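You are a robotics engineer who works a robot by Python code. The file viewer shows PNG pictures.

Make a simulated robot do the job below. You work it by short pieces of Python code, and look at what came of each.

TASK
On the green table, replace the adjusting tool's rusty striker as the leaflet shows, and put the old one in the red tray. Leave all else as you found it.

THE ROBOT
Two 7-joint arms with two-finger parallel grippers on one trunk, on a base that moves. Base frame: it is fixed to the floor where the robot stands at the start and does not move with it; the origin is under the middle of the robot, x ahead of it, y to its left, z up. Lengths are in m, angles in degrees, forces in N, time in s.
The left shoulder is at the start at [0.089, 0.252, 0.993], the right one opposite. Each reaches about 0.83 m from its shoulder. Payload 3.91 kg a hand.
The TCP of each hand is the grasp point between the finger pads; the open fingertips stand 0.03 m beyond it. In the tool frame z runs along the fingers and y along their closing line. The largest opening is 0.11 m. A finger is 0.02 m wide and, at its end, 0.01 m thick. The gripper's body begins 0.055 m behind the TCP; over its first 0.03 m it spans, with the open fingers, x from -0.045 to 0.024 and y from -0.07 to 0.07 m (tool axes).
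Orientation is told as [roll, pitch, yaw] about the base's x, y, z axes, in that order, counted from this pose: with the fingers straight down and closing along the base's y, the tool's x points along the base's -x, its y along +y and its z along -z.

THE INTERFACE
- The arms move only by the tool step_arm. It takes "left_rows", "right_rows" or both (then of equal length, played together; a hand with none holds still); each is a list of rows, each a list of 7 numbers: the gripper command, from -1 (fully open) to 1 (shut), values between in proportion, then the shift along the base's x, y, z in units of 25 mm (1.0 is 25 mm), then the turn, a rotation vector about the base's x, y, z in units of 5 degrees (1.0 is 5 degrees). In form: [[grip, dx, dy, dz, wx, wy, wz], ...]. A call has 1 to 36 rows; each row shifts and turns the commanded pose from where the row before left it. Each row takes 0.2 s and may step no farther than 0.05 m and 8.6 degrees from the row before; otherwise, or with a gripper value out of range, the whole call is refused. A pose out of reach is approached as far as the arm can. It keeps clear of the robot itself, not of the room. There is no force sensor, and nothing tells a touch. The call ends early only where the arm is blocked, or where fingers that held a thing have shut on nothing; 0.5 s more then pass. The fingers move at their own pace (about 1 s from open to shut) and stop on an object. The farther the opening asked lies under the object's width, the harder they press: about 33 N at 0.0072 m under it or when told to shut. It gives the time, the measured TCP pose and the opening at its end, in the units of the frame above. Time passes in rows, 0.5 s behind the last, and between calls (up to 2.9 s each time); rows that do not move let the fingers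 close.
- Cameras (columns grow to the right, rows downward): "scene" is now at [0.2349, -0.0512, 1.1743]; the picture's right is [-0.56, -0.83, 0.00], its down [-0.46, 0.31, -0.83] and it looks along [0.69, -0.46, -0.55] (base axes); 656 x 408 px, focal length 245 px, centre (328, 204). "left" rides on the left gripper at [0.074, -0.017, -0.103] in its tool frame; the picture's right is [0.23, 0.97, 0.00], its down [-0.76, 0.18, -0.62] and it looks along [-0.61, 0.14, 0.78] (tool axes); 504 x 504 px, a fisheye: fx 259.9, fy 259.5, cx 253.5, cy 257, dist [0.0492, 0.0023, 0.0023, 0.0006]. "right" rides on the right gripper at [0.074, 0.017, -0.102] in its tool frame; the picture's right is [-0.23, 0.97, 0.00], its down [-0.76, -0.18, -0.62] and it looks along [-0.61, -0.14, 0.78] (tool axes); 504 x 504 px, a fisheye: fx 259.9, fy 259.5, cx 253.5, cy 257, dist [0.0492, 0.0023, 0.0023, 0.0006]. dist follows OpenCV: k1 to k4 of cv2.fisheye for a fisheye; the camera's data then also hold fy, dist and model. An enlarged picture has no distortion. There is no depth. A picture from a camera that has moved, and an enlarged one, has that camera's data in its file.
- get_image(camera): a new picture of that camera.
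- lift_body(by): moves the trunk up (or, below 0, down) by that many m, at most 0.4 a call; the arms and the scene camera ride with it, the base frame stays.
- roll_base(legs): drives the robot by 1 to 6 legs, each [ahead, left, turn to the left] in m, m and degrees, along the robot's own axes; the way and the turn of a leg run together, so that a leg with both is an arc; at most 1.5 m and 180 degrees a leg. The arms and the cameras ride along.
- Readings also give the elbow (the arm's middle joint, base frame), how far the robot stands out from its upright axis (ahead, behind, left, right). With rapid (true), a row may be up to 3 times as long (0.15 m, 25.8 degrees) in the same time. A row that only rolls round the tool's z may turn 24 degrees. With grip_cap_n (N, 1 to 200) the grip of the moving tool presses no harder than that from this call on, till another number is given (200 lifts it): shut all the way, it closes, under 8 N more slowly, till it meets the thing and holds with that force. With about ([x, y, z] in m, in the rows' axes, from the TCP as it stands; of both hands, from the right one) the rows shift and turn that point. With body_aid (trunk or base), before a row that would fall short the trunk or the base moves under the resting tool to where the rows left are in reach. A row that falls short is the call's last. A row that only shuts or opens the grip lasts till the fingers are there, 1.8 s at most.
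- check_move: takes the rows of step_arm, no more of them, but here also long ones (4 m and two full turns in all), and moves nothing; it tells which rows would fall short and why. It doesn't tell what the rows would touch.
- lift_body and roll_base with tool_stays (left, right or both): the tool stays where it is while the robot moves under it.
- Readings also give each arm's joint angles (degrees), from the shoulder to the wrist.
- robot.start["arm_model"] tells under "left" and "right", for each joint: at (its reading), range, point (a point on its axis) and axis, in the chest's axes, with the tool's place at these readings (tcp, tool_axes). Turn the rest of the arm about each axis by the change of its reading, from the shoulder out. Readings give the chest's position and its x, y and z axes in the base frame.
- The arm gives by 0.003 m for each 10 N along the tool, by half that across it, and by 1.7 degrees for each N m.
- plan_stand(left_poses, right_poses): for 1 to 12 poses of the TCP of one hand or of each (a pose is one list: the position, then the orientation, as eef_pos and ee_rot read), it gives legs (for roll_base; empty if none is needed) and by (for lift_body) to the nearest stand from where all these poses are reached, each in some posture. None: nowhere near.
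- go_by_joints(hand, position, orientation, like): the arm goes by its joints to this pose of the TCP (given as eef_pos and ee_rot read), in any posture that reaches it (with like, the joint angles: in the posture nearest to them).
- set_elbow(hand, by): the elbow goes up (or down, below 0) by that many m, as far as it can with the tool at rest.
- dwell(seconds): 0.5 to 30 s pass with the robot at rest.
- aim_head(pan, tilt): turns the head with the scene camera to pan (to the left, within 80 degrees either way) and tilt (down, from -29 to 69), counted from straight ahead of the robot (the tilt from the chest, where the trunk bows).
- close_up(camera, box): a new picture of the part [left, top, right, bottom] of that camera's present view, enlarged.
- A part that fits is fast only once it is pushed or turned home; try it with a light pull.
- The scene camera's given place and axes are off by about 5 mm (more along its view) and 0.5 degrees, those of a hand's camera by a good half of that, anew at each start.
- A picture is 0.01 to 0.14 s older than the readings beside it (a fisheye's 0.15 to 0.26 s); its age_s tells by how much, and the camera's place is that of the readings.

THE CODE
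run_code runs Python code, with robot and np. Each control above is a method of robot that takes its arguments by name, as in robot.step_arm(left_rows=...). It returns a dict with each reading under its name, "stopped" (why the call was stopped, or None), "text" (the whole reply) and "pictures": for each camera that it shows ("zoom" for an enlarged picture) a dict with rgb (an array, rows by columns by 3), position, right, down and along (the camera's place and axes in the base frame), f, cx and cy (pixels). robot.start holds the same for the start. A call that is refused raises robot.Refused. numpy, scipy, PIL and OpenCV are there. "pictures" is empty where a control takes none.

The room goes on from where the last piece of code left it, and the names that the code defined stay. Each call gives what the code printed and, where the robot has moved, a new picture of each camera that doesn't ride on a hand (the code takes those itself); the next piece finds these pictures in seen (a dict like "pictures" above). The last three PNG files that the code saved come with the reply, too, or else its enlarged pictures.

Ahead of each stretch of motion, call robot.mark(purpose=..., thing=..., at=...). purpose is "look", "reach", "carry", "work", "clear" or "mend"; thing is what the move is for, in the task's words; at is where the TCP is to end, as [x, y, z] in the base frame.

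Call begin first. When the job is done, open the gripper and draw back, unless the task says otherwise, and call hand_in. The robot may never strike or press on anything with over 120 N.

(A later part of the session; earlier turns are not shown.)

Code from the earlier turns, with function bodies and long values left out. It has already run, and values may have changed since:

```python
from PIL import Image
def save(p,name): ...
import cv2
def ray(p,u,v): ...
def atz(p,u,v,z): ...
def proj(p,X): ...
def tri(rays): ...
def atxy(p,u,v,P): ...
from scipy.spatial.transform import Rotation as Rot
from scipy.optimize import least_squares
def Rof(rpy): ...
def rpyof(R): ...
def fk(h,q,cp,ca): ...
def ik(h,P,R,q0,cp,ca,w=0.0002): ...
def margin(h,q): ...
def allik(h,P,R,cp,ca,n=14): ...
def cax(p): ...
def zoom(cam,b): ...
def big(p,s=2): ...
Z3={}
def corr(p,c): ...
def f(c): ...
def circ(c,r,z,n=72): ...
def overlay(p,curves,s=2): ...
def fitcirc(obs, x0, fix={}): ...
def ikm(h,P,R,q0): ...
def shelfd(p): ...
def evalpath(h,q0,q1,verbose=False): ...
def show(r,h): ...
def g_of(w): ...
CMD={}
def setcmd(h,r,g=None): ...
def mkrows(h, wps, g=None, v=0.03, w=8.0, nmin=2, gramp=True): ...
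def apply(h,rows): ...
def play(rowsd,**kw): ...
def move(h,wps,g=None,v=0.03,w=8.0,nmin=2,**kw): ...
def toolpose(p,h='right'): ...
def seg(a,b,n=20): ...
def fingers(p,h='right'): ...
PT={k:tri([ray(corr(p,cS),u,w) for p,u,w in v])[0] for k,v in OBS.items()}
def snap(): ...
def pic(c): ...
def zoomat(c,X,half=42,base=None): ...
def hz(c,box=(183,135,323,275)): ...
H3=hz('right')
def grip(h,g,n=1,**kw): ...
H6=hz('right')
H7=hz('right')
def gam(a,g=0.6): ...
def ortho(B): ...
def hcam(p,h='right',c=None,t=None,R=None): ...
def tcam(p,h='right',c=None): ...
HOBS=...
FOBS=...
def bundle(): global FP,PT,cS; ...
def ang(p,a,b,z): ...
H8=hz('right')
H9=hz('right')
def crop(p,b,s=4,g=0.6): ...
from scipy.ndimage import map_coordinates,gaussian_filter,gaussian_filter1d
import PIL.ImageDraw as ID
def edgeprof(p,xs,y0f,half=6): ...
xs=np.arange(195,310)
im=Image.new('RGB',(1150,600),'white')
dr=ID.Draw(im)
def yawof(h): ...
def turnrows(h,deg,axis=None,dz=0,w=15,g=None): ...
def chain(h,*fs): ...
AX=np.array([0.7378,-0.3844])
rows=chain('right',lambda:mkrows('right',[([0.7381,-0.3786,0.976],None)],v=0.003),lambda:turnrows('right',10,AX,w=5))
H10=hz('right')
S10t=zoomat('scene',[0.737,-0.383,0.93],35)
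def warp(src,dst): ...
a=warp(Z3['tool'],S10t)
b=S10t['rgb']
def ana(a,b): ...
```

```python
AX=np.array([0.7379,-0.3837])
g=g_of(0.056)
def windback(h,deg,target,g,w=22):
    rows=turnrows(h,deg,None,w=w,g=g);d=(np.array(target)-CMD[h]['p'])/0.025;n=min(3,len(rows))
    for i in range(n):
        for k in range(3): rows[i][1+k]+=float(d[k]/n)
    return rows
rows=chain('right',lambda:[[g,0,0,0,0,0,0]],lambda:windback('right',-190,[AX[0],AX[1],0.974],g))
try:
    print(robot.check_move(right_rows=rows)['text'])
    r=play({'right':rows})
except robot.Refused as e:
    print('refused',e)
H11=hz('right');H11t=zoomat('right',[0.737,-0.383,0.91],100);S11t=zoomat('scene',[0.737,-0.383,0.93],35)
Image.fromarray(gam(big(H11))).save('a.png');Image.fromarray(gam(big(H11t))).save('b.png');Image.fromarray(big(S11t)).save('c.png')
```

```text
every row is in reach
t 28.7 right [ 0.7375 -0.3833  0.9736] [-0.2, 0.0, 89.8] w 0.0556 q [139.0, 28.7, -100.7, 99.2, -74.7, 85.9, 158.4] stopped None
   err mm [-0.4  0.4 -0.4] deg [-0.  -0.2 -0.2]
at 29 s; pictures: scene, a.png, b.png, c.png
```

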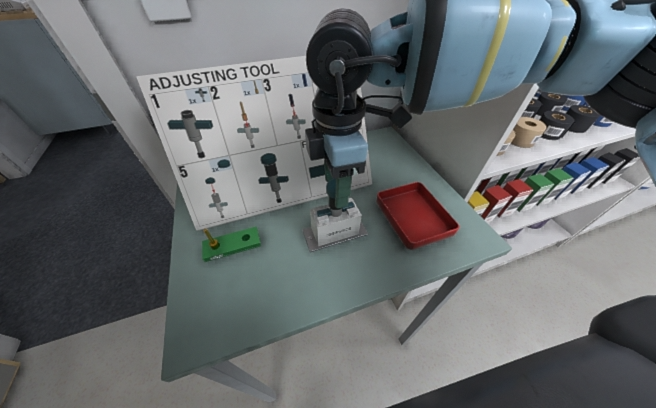

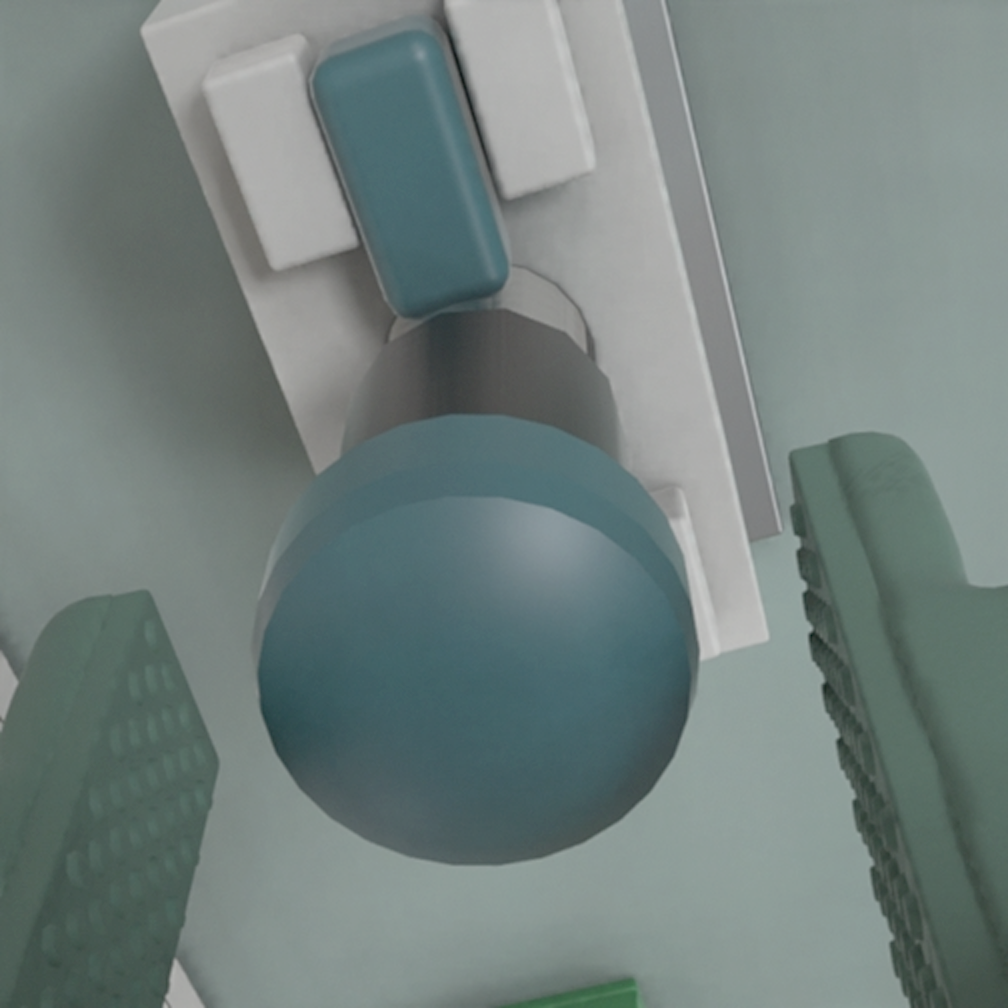

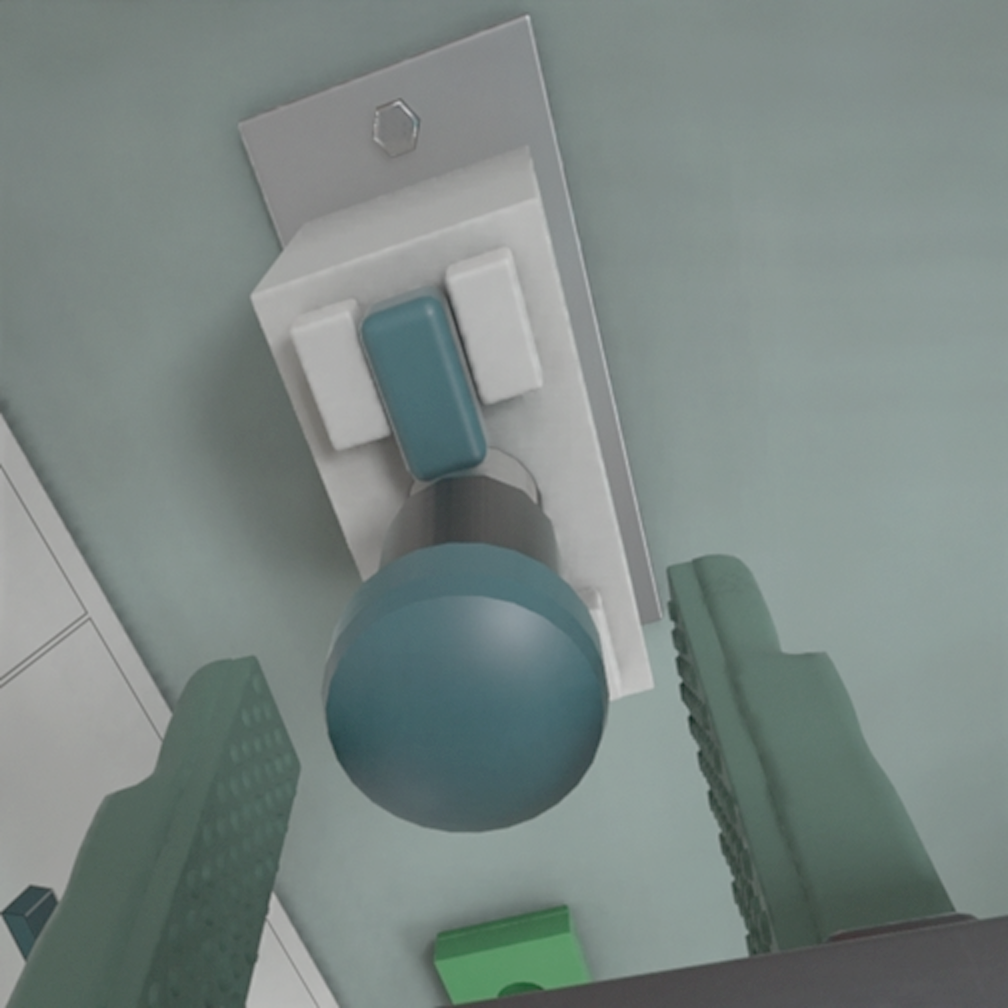

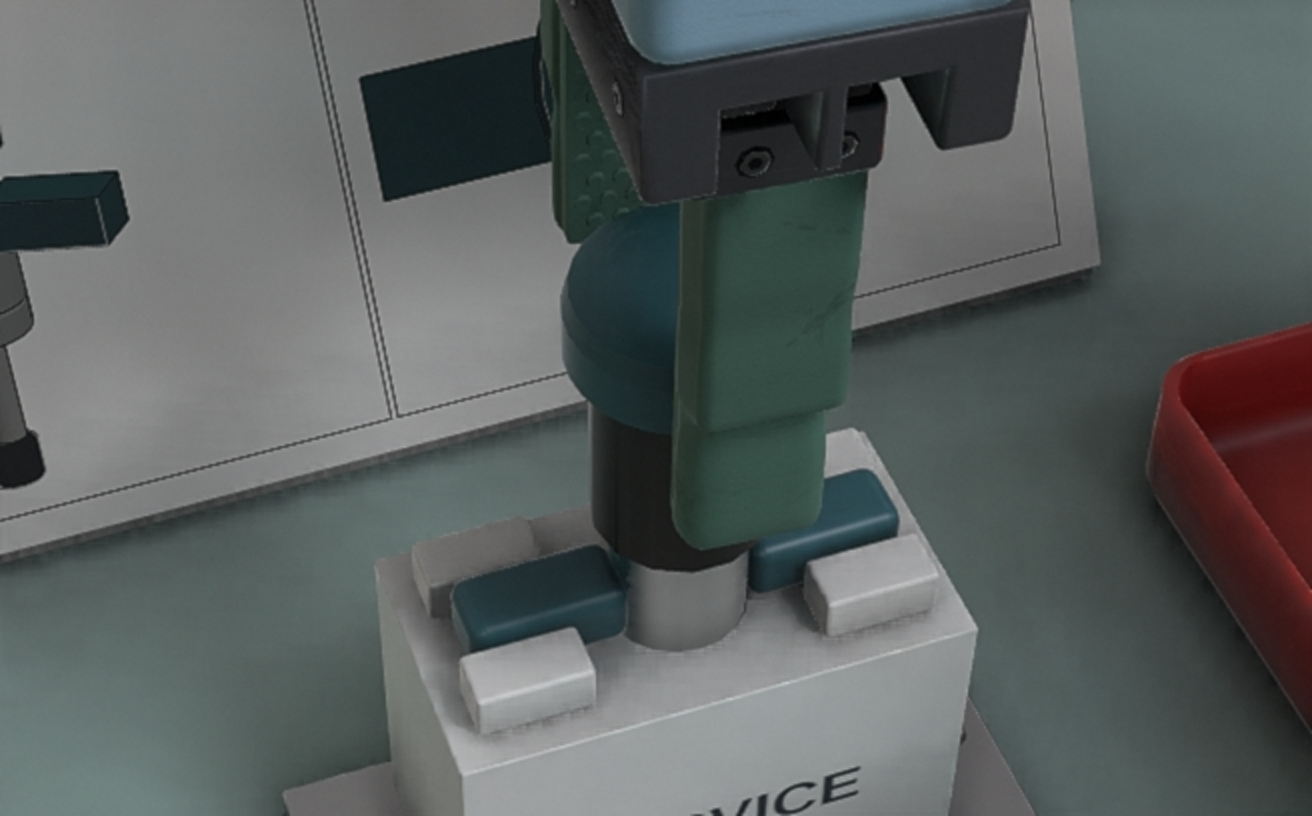

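```python
HOBS+=[(H11t,dict(pl_br=(239,124),pl_fr=(528,15),pl_fl=(661,620),blk_br=(251,295),blk_fr=(539,196),blk_fl=(653,687))),(H9,dict(blk_fl=(164,80))),(H8,dict(blk_fl=(165,60))),(H10,dict(blk_fl=(208,50)))]
FOBS+=[(H11,-1,0,(147,591)),(H11,1,0,(790,452)),(H11,-1,1,(111,596)),(H11,1,1,(829,442)),(H11,-1,2,(218,764))]
bundle()
def h2(l): return [(u/2,v/2) for u,v in l]
def reg(p,d,h='right'):
    # camera pose registered on known points, with the reading as prior
    t,R,_=toolpose(p,h)
    def cam(e): return hcam(p,h,None,t+e[:3],Rot.from_rotvec(e[3:]).as_matrix()@R)
    s=least_squares(lambda e:np.r_[np.concatenate([(proj(cam(e),PT[k])*2-uv)/2 for k,uv in d.items()]),e[:3]/0.0006,e[3:]/0.0015],np.zeros(6),x_scale=0.001)
    return cam(s.x),t+s.x[:3]
q3,t3=reg(H3,dict(blk_fl=(87,161)));q11,t11=reg(H11,dict(blk_br=(142,32),blk_fl=(768,640),pl_fl=(780,533)));print(t3,t11)
print('sleeve',fitcirc([(q3,h2([(386,360),(437,327),(499,314),(560,332),(606,372)])),(q11,h2([(385,345),(440,314),(504,310),(564,332),(607,378)]))],[0.738,-0.384,0.908,0.0147]))
print('cap dome rim',fitcirc([(q11,h2([(258,665),(290,570),(378,510),(477,495),(575,516),(655,578),(690,670)]))],[0.738,-0.384,0.956,0.018],{2:1}))
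print('cap dome rim',fitcirc([(q3,h2([(281,665),(315,575),(400,513),(495,500),(590,522),(668,582),(701,665)]))],[0.738,-0.384,0.956,0.018],{2:1}))
print('cap low rim',fitcirc([(q11,h2([(318,478),(360,444),(405,424),(453,414),(503,414),(551,427),(596,450),(636,482)])),(q3,h2([(340,478),(380,448),(424,428),(472,419),(520,421),(568,433),(612,456)]))],[0.738,-0.384,0.943,0.018]))
```

```text
cS [-0.0036 -0.0004  0.0008  0.0035  0.0019  0.0043] cH [ 0.0023  0.0012 -0.0014  0.0078  0.0003 -0.0029] fp [0.0096 0.0006 0.0038 0.0301] rms 0.8591657240867705
[[-0.9  1.3  0.   2.6  2.1  1. ]
 [-0.5 -1.8  0.3 -1.7  0.3 -0.4]
 [-0.5  0.2 -0.3  0.3  0.6  0.3]
 [-0.6 -0.8  0.2 -0.5  0.5  0.1]
 [ 0.8  0.5  0.1  0.4 -1.   0.1]
 [-0.2 -0.3  0.2 -0.6  0.3  0.6]
 [ 0.8  0.3 -0.2  0.1 -0.5 -0.2]
 [ 0.4 -0.7  0.  -0.5 -0.3  0. ]
 [ 2.2  1.4 -0.3  0.5 -0.7 -0.4]]
blk_fl [ 0.711  -0.3412  0.8869]
blk_fr [ 0.7166 -0.4301  0.8873]
blk_bl [ 0.7581 -0.338   0.8868]
pl_fl [ 0.7043 -0.3222  0.8219]
pl_fr [ 0.7124 -0.4502  0.823 ]
pl_bl [ 0.7629 -0.3177  0.8222]
bolt [ 0.7341 -0.3291  0.8256]
g_bl [ 0.7807 -0.1156  0.8326]
g_br [ 0.7887 -0.2248  0.8322]
g_fl [ 0.7376 -0.1187  0.8324]
g_fr [ 0.7451 -0.2281  0.8324]
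tip [ 0.7607 -0.1418  0.8889]
hole [ 0.7651 -0.2016  0.8328]
shoulder [ 0.761  -0.1418  0.8447]
pl_br [ 0.7715 -0.4462  0.8197]
blk_br [ 0.7644 -0.4268  0.8854]
centre [ 0.7375 -0.384   0.8866] [ 0.7378 -0.3841  0.8217]
[ 0.7374 -0.3828  0.9766] [ 0.7372 -0.3839  0.9742]
sleeve (array([ 0.7375, -0.3841,  0.9077,  0.0147]), array([ 0.42, -0.02,  0.05, -0.22, -0.31,  0.39,  0.18, -0.07, -0.14,
       -0.27]))
cap dome rim (array([ 0.7382, -0.3837,  0.956 ,  0.0181]), array([-0.17,  0.29,  0.01, -0.19, -0.02,  0.07,  0.01]))
cap dome rim (array([ 0.7369, -0.3846,  0.956 ,  0.018 ]), array([-0.12,  0.12,  0.16, -0.14, -0.12,  0.05,  0.05]))
cap low rim (array([ 0.7377, -0.3843,  0.9437,  0.0187]), array([ 0.12,  0.16,  0.13,  0.12,  0.13, -0.09, -0.26, -0.27,  0.22,
        0.15,  0.17,  0.08, -0.08, -0.2 , -0.38]))
at 29 s; pictures: none, as the robot has not moved
```

```python
AX=np.array([0.7377,-0.3840])
r=grip('right',1)
H12=hz('right');S12t=zoomat('scene',[0.737,-0.383,0.93],35)
r=play({'right':turnrows('right',70,None,dz=0.0005,w=12)})
H13=hz('right');S13t=zoomat('scene',[0.737,-0.383,0.93],35)
Image.fromarray(np.vstack([crop(p,(140,130,365,280),4) for p in (H12,H13)])).save('b.png')
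Image.fromarray(gam(big(H13))).save('a.png')
Image.fromarray(gam(np.hstack([big(x[60:380,180:500],2) for x in (warp(S12t,S13t),S13t['rgb'])]))).save('c.png')
```

```text
t 29.5 right [ 0.7374 -0.3834  0.9737] [-0.2, -0.1, 89.8] w 0.0364 q [139.0, 28.7, -100.7, 99.2, -74.7, 85.9, 158.4] stopped None
   err mm [-0.5  0.3 -0.3] deg [ 0.1 -0.2 -0.2]
t 31.3 right [ 0.7378 -0.3835  0.9743] [0.2, -0.1, 159.9] w 0.0364 q [135.5, 29.1, -96.2, 98.8, -77.0, 89.3, 88.8] stopped None
   err mm [-0.1  0.2 -0.2] deg [-0.15  0.16 -0.1 ]
at 31 s; pictures: scene, b.png, a.png, c.png
```

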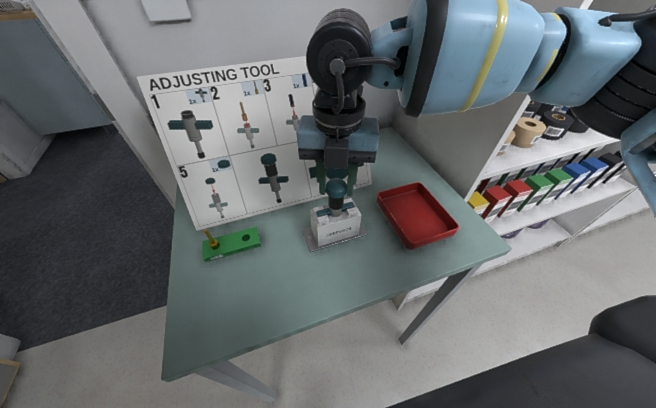

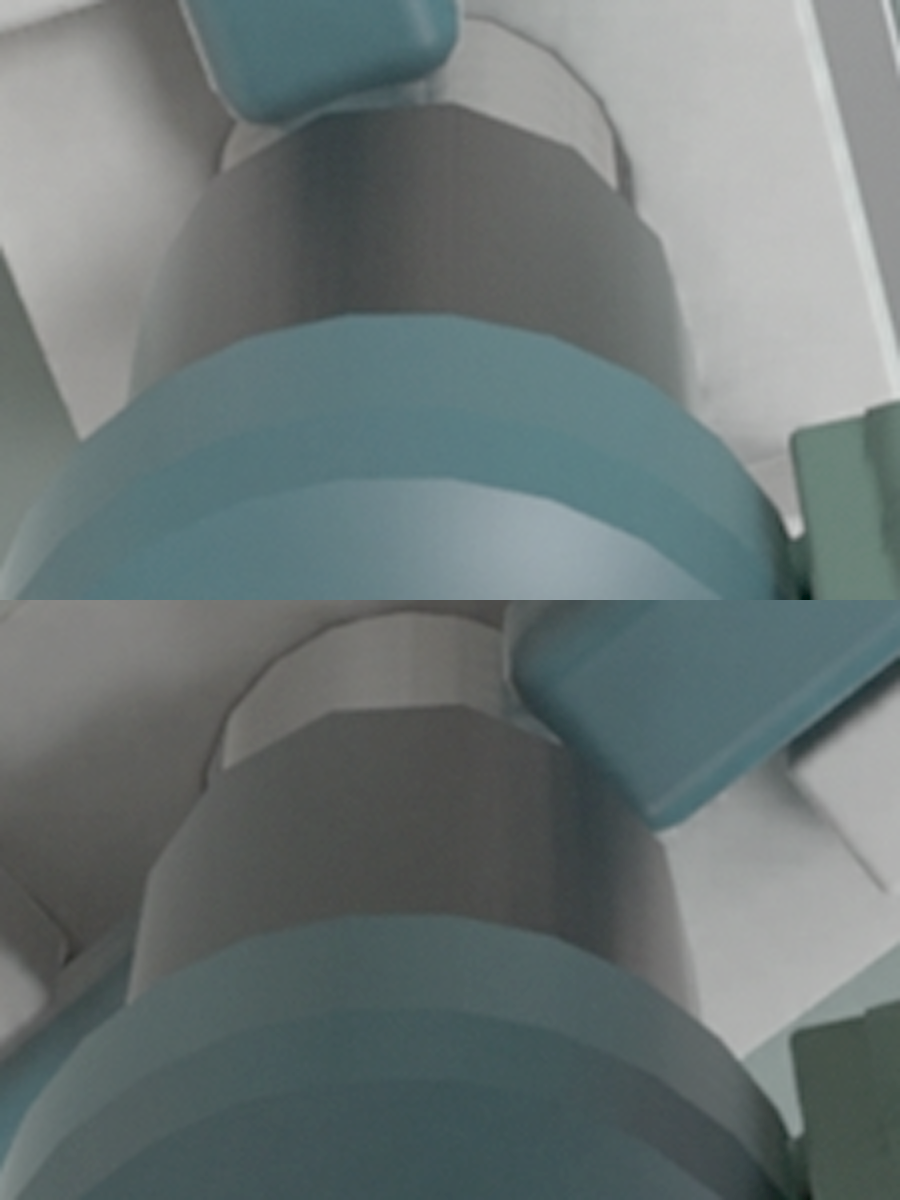

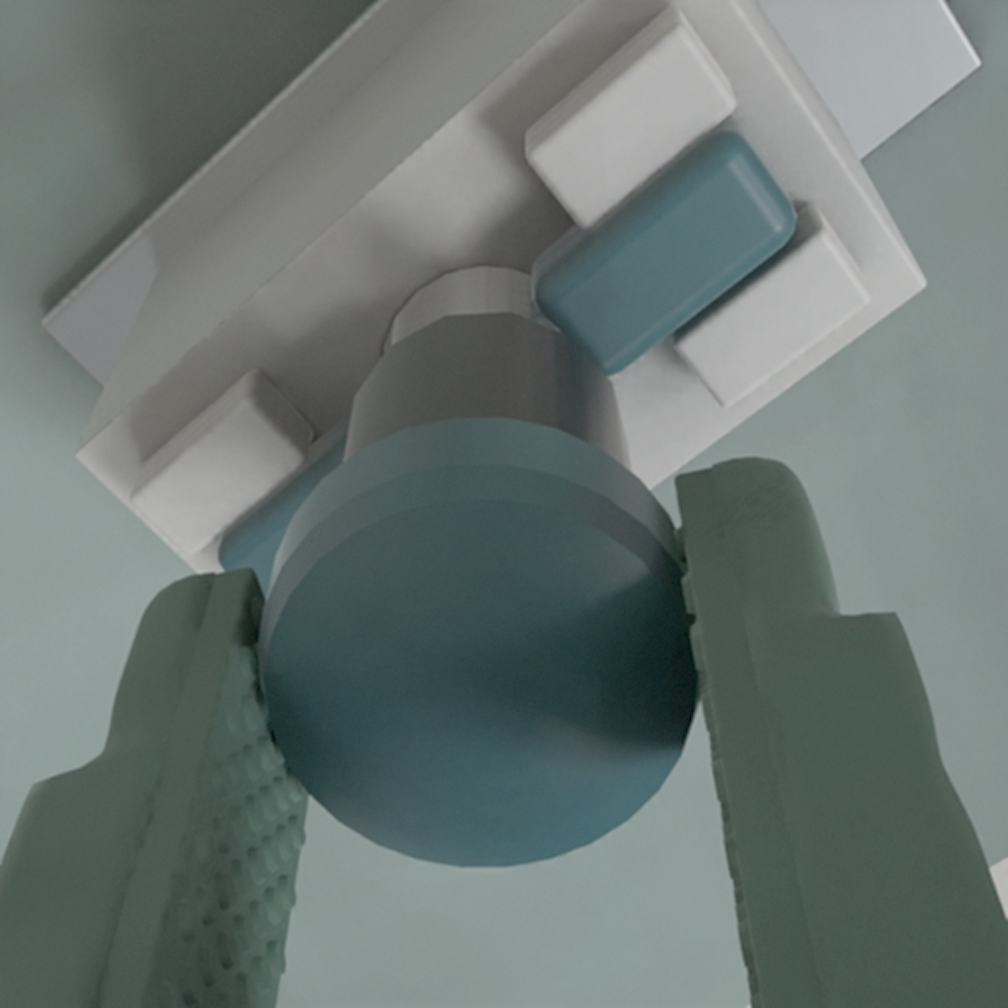

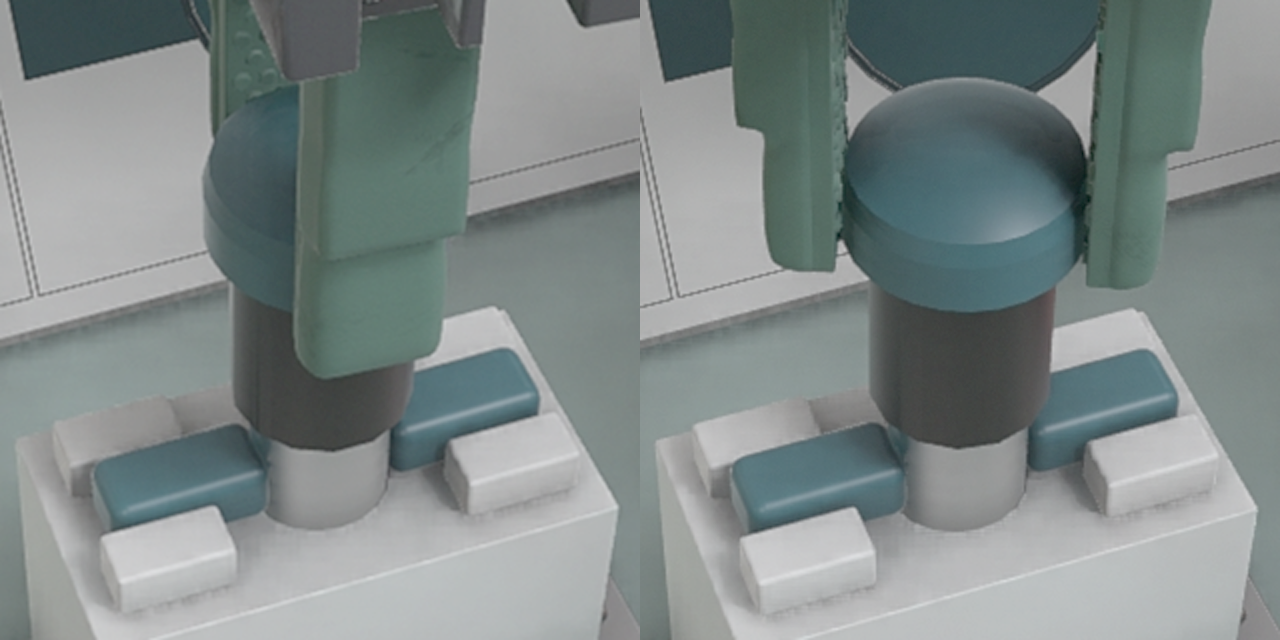

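```python
rows=turnrows('right',245,None,dz=0.004,w=18)
print(robot.check_move(right_rows=rows)['text'])
r=play({'right':rows})
H14=hz('right');S14t=zoomat('scene',[0.737,-0.383,0.93],35)
Image.fromarray(np.vstack([crop(p,(140,130,365,280),4) for p in (H13,H14)])).save('b.png')
Image.fromarray(gam(big(H14))).save('a.png')
Image.fromarray(gam(np.hstack([big(x[60:380,180:500],2) for x in (warp(S13t,S14t),S14t['rgb'])]))).save('c.png')
```

```text
every row is in reach
t 34.7 right [ 0.7369 -0.3835  0.977 ] [-0.2, 0.0, 45.0] w 0.0364 q [126.4, 29.0, -83.9, 98.8, -83.7, 98.0, -154.8] stopped None
   err mm [-1.   0.2 -1.5] deg [-0.14 -0.14  0.  ]
at 35 s; pictures: scene, b.png, a.png, c.png
```

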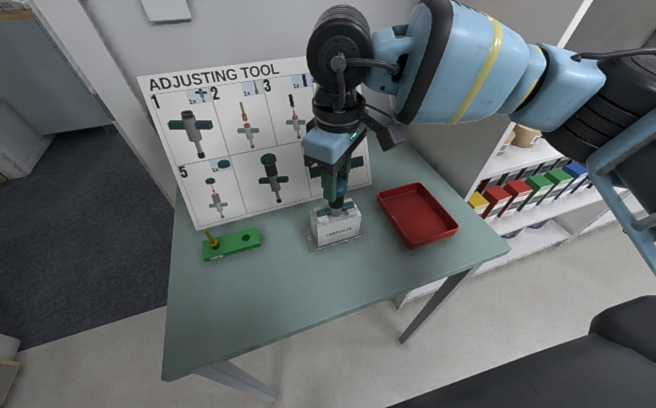

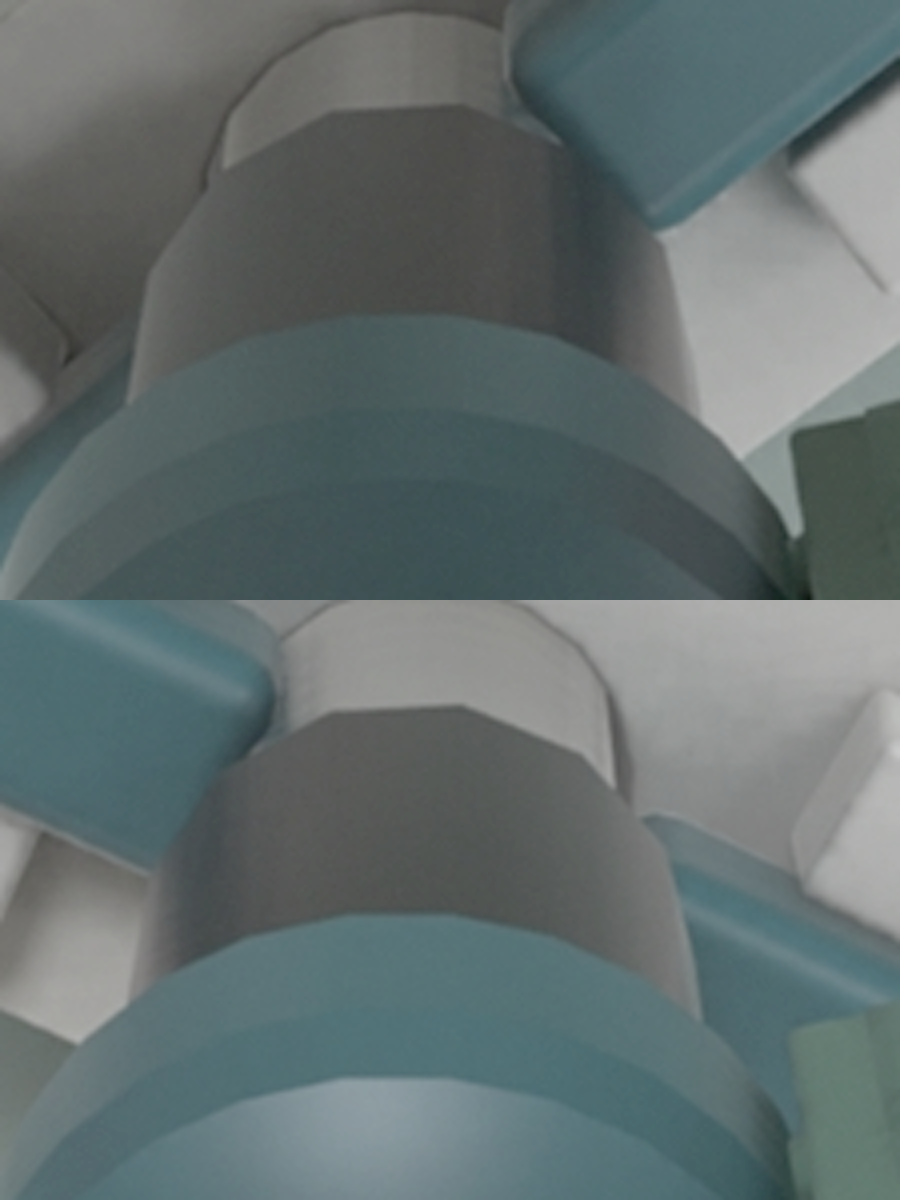

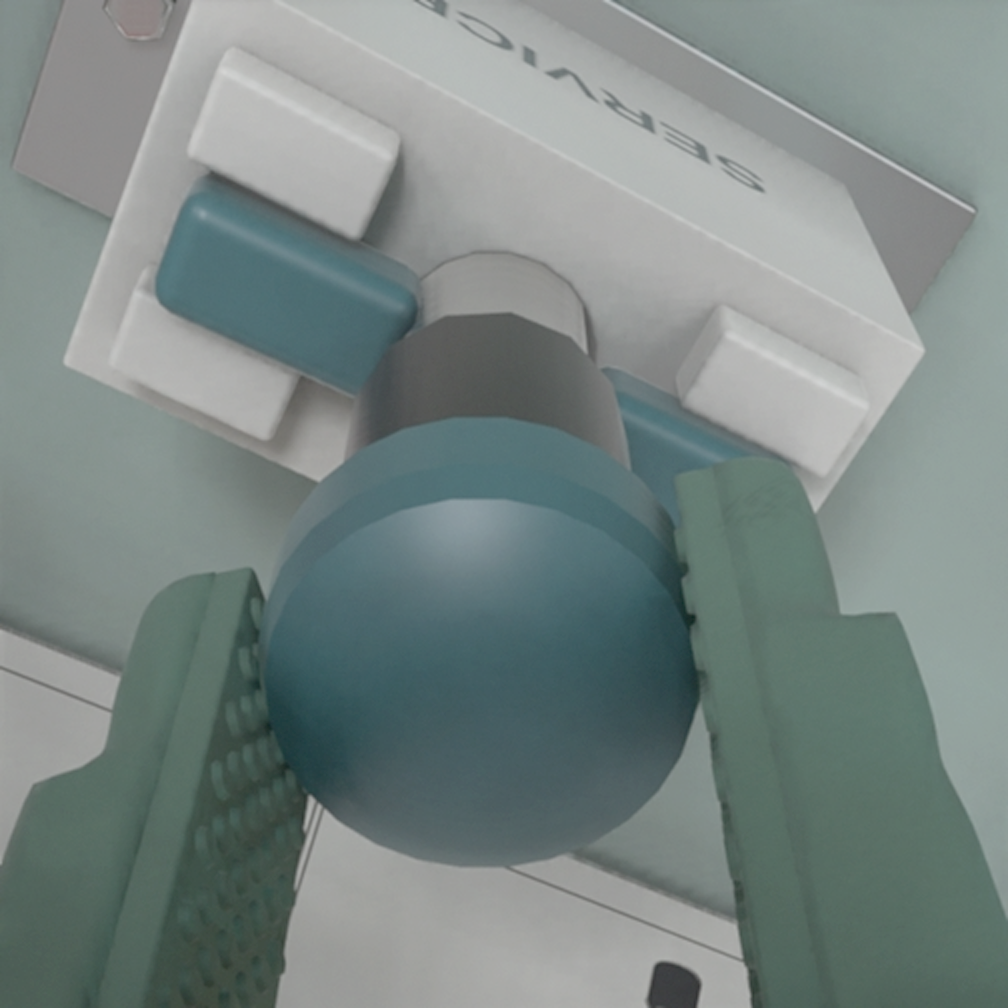

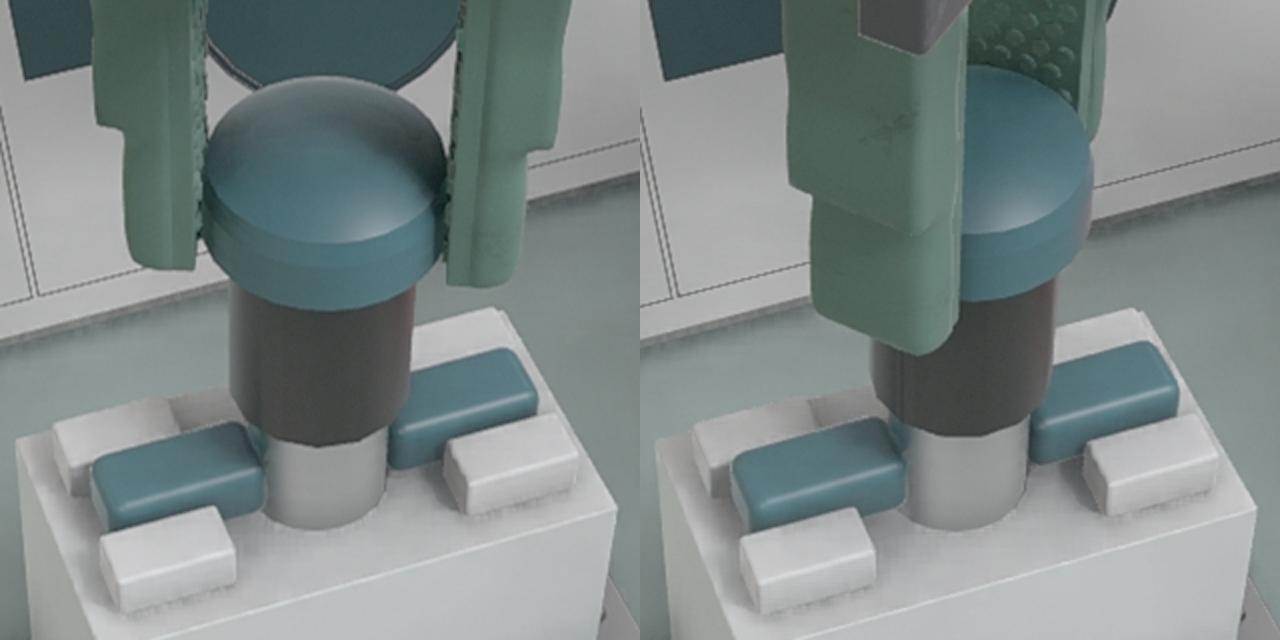

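```python
def wingz(p,sl,e,hw=0.0062):
    q=tcam(p);x,_=fitcirc([(q,h2(sl))],[0,0,0.0662,0.0147],{2:1,3:1})
    def d(z):
        A,B=[atz(q,u,v,z)[:2] for u,v in h2(e)];n=np.array([A[1]-B[1],B[0]-A[0]]);n/=np.linalg.norm(n)
        if n[0]>0:n=-n
        return (A-x[:2])@n
    zs=np.linspace(0.06,0.1,81);ds=np.array([d(z) for z in zs]);return x,np.interp(hw,ds,zs)
print(wingz(H13,[(355,397),(388,346),(445,315),(511,311)],[(620,369),(785,247)]))
print(wingz(H14,[(389,347),(447,316),(513,312),(573,338)],[(175,315),(355,396)]))
A1=hz('right',(183,150,273,240));A2=hz('right',(233,150,323,240));S15t=zoomat('scene',[0.737,-0.383,0.915],22)
Image.fromarray(gam(big(A1))).save('a.png');Image.fromarray(gam(big(S15t))).save('b.png')
Image.fromarray(gam(big(warp(Z3['tool'],S15t)))).save('c.png')
```

```text
(array([ 0.0002, -0.0002,  0.0662,  0.0147]), np.float64(0.07878672038542944))
(array([ 0.0001, -0.0002,  0.0662,  0.0147]), np.float64(0.07942627992162371))
at 35 s; pictures: a.png, b.png, c.png
```

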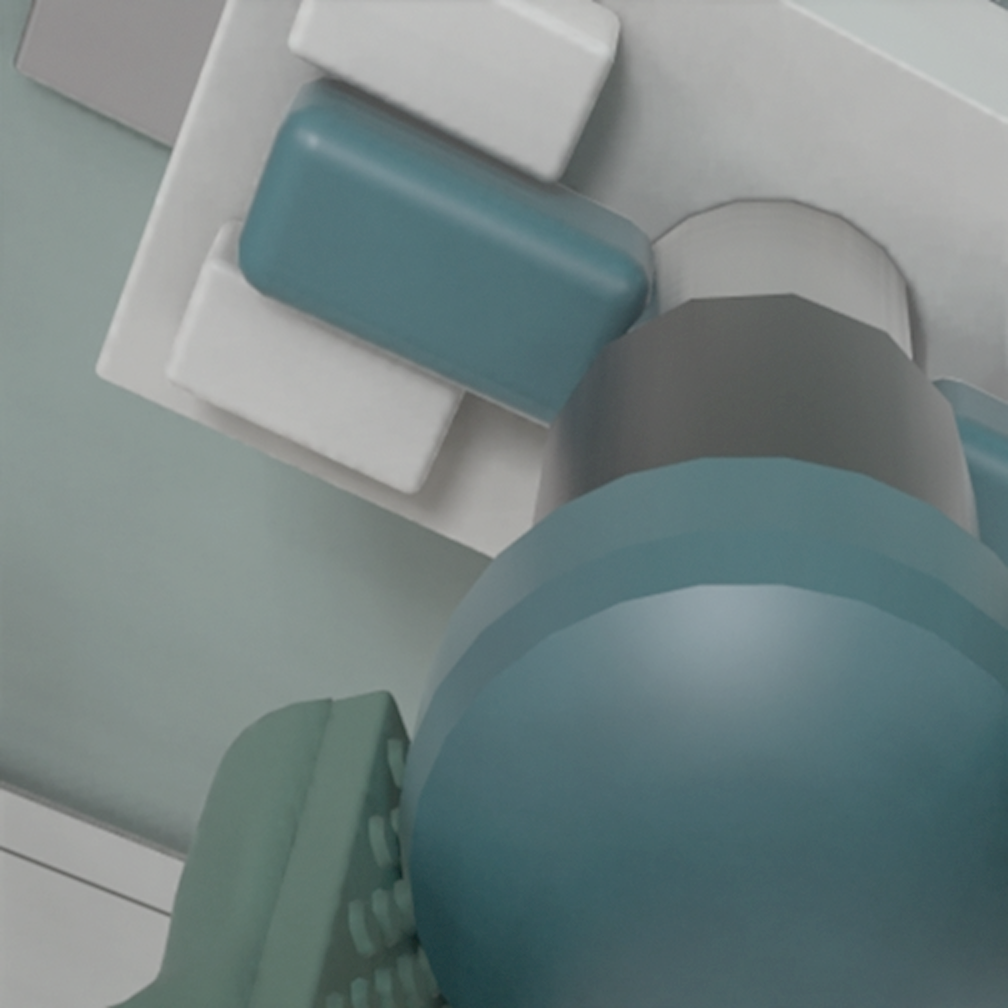

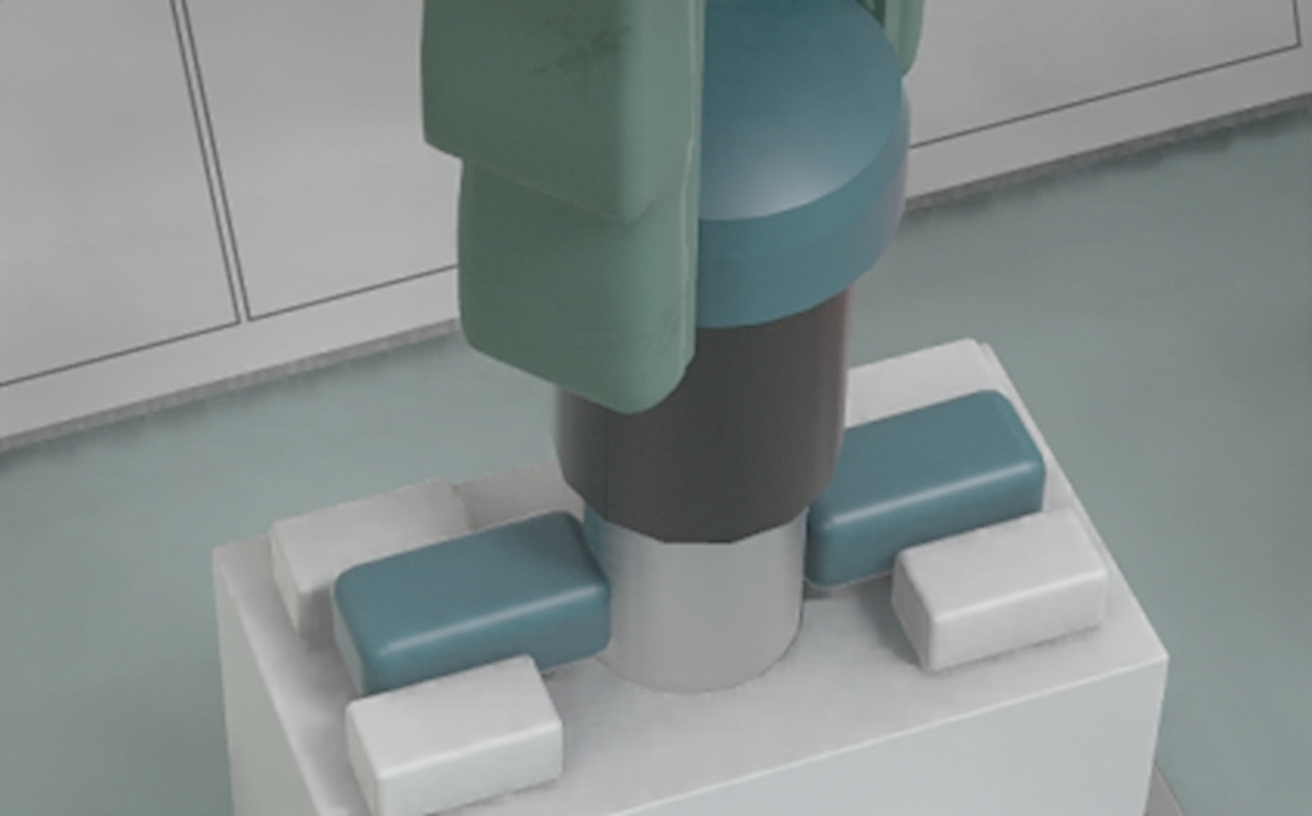

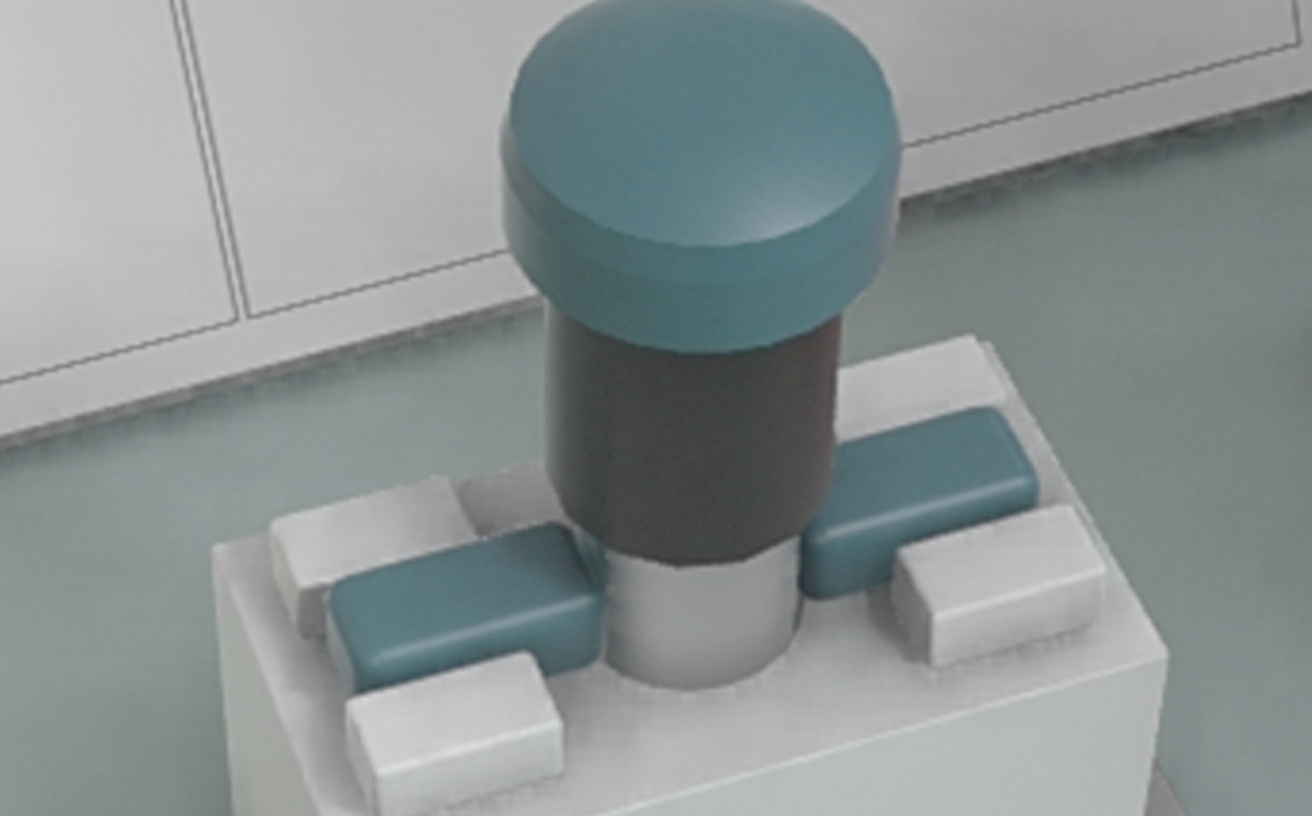

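```python
g=g_of(0.052)
rows=chain('right',lambda:mkrows('right',[([0.7379,-0.3838,0.976],None)],v=0.003,nmin=1),lambda:[[g,0,0,0,0,0,0]],lambda:turnrows('right',-309,None,w=23,g=g),lambda:[[1,0,0,0,0,0,0]])
r=play({'right':rows})
H15=hz('right');S16t=zoomat('scene',[0.737,-0.383,0.915],22)
r=play({'right':turnrows('right',309,None,dz=0.004,w=18)})
H16=hz('right');S17t=zoomat('scene',[0.737,-0.383,0.915],22)
Image.fromarray(gam(np.hstack([H15['rgb'],H16['rgb']]))).save('a.png');Image.fromarray(gam(big(warp(S16t,S15t)))).save('b.png');Image.fromarray(gam(big(warp(S17t,S15t)))).save('c.png')
```

```text
t 39.5 right [ 0.7377 -0.3841  0.977 ] [-0.3, 0.0, 95.8] w 0.0366 q [138.5, 28.8, -99.9, 99.0, -74.9, 86.5, 152.3] stopped None
   err mm [-0.2 -0.3  1. ] deg [ 0.03 -0.3  -0.2 ]
t 43.7 right [ 0.7387 -0.384   0.9775] [-0.1, -0.3, 45.0] w 0.0366 q [126.4, 29.3, -83.5, 98.9, -83.7, 98.2, -155.0] stopped None
   err mm [ 0.8 -0.2 -2.5] deg [ 0.14 -0.28 -0.  ]
at 44 s; pictures: scene, a.png, b.png, c.png
```

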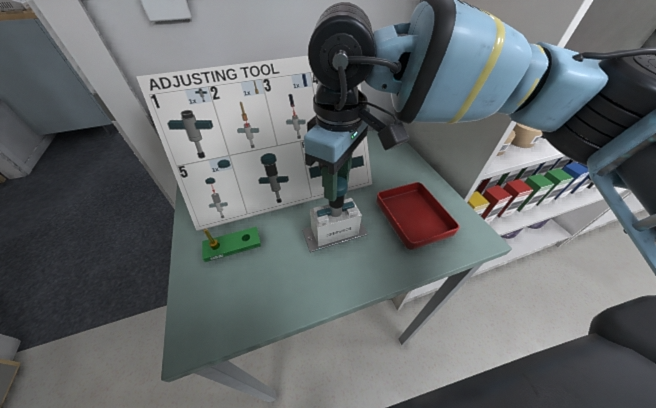

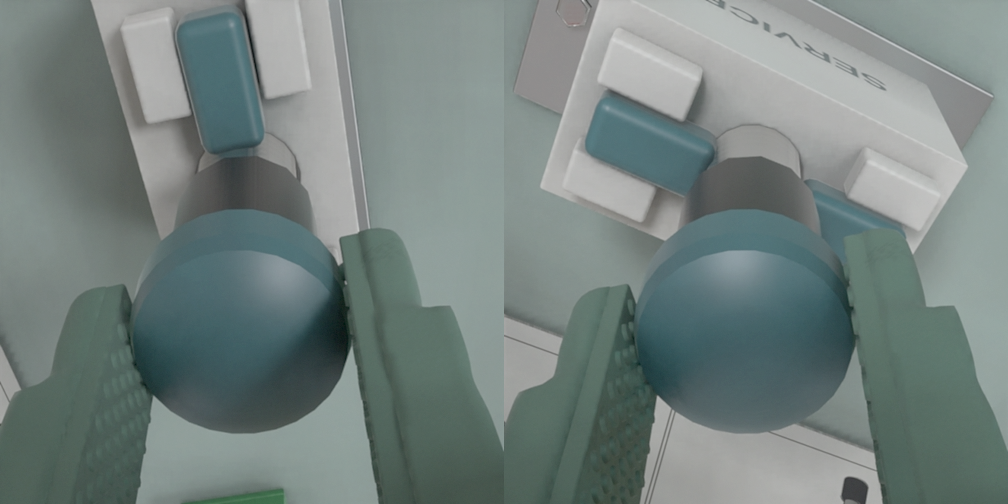

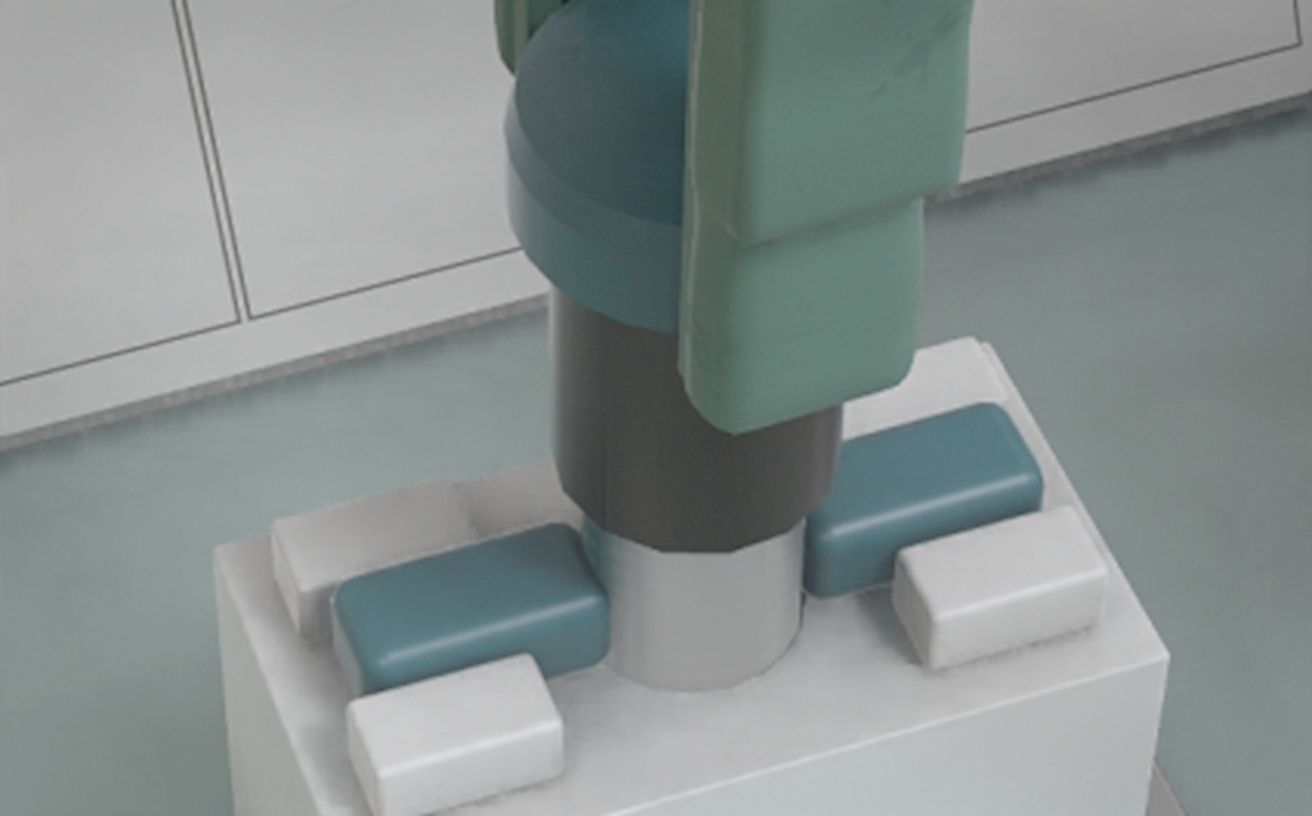

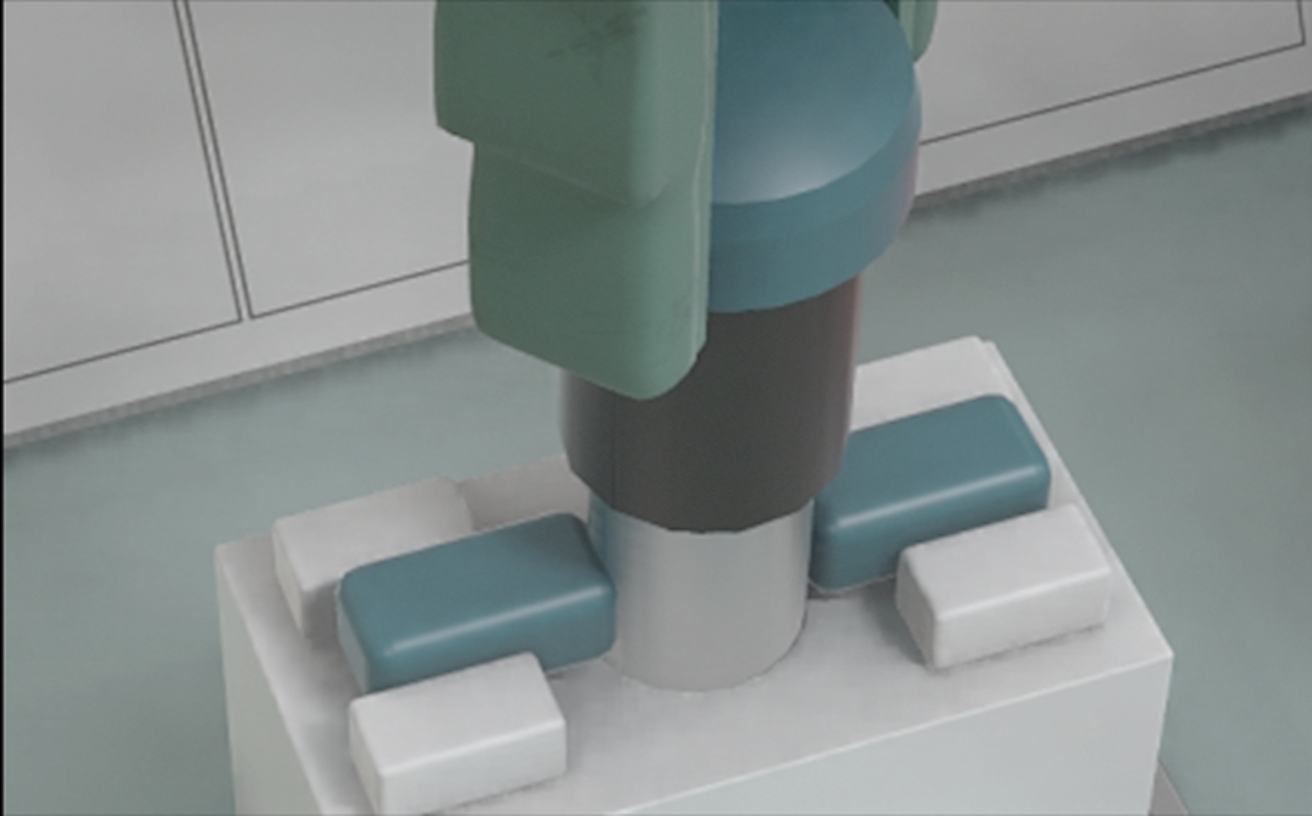

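```python
def stroke(z0,dz=0.004):
    g=g_of(0.052)
    rows=chain('right',lambda:mkrows('right',[([0.7378,-0.3837,z0],None)],v=0.004,nmin=1),lambda:[[g,0,0,0,0,0,0]],lambda:turnrows('right',-309,None,w=23,g=g),lambda:[[1,0,0,0,0,0,0]])
    r=play({'right':rows})
    a=hz('right');sa=zoomat('scene',[0.737,-0.383,0.915],22)
    r=play({'right':turnrows('right',309,None,dz=dz,w=18)})
    b=hz('right');sb=zoomat('scene',[0.737,-0.383,0.915],22)
    Image.fromarray(gam(np.hstack([a['rgb'],b['rgb']]))).save('a.png');Image.fromarray(gam(big(warp(sa,S15t)))).save('b.png');Image.fromarray(gam(big(warp(sb,S15t)))).save('c.png')
    return a,b,sa,sb
K3=stroke(0.9775)
```

```text
t 48.5 right [ 0.7368 -0.3843  0.9765] [-0.1, -0.1, 95.9] w 0.0364 q [138.6, 28.9, -99.7, 99.0, -74.8, 86.8, 152.2] stopped None
   err mm [-1.  -0.6 -1. ] deg [ 0.11 -0.09 -0.1 ]
t 52.7 right [ 0.7381 -0.3838  0.9805] [0.1, -0.1, 45.3] w 0.0364 q [125.9, 29.0, -82.9, 98.7, -83.8, 98.7, -155.1] stopped None
   err mm [ 0.3 -0.1 -1. ] deg [0.14 0.   0.3 ]
at 53 s; pictures: scene, a.png, b.png, c.png
```

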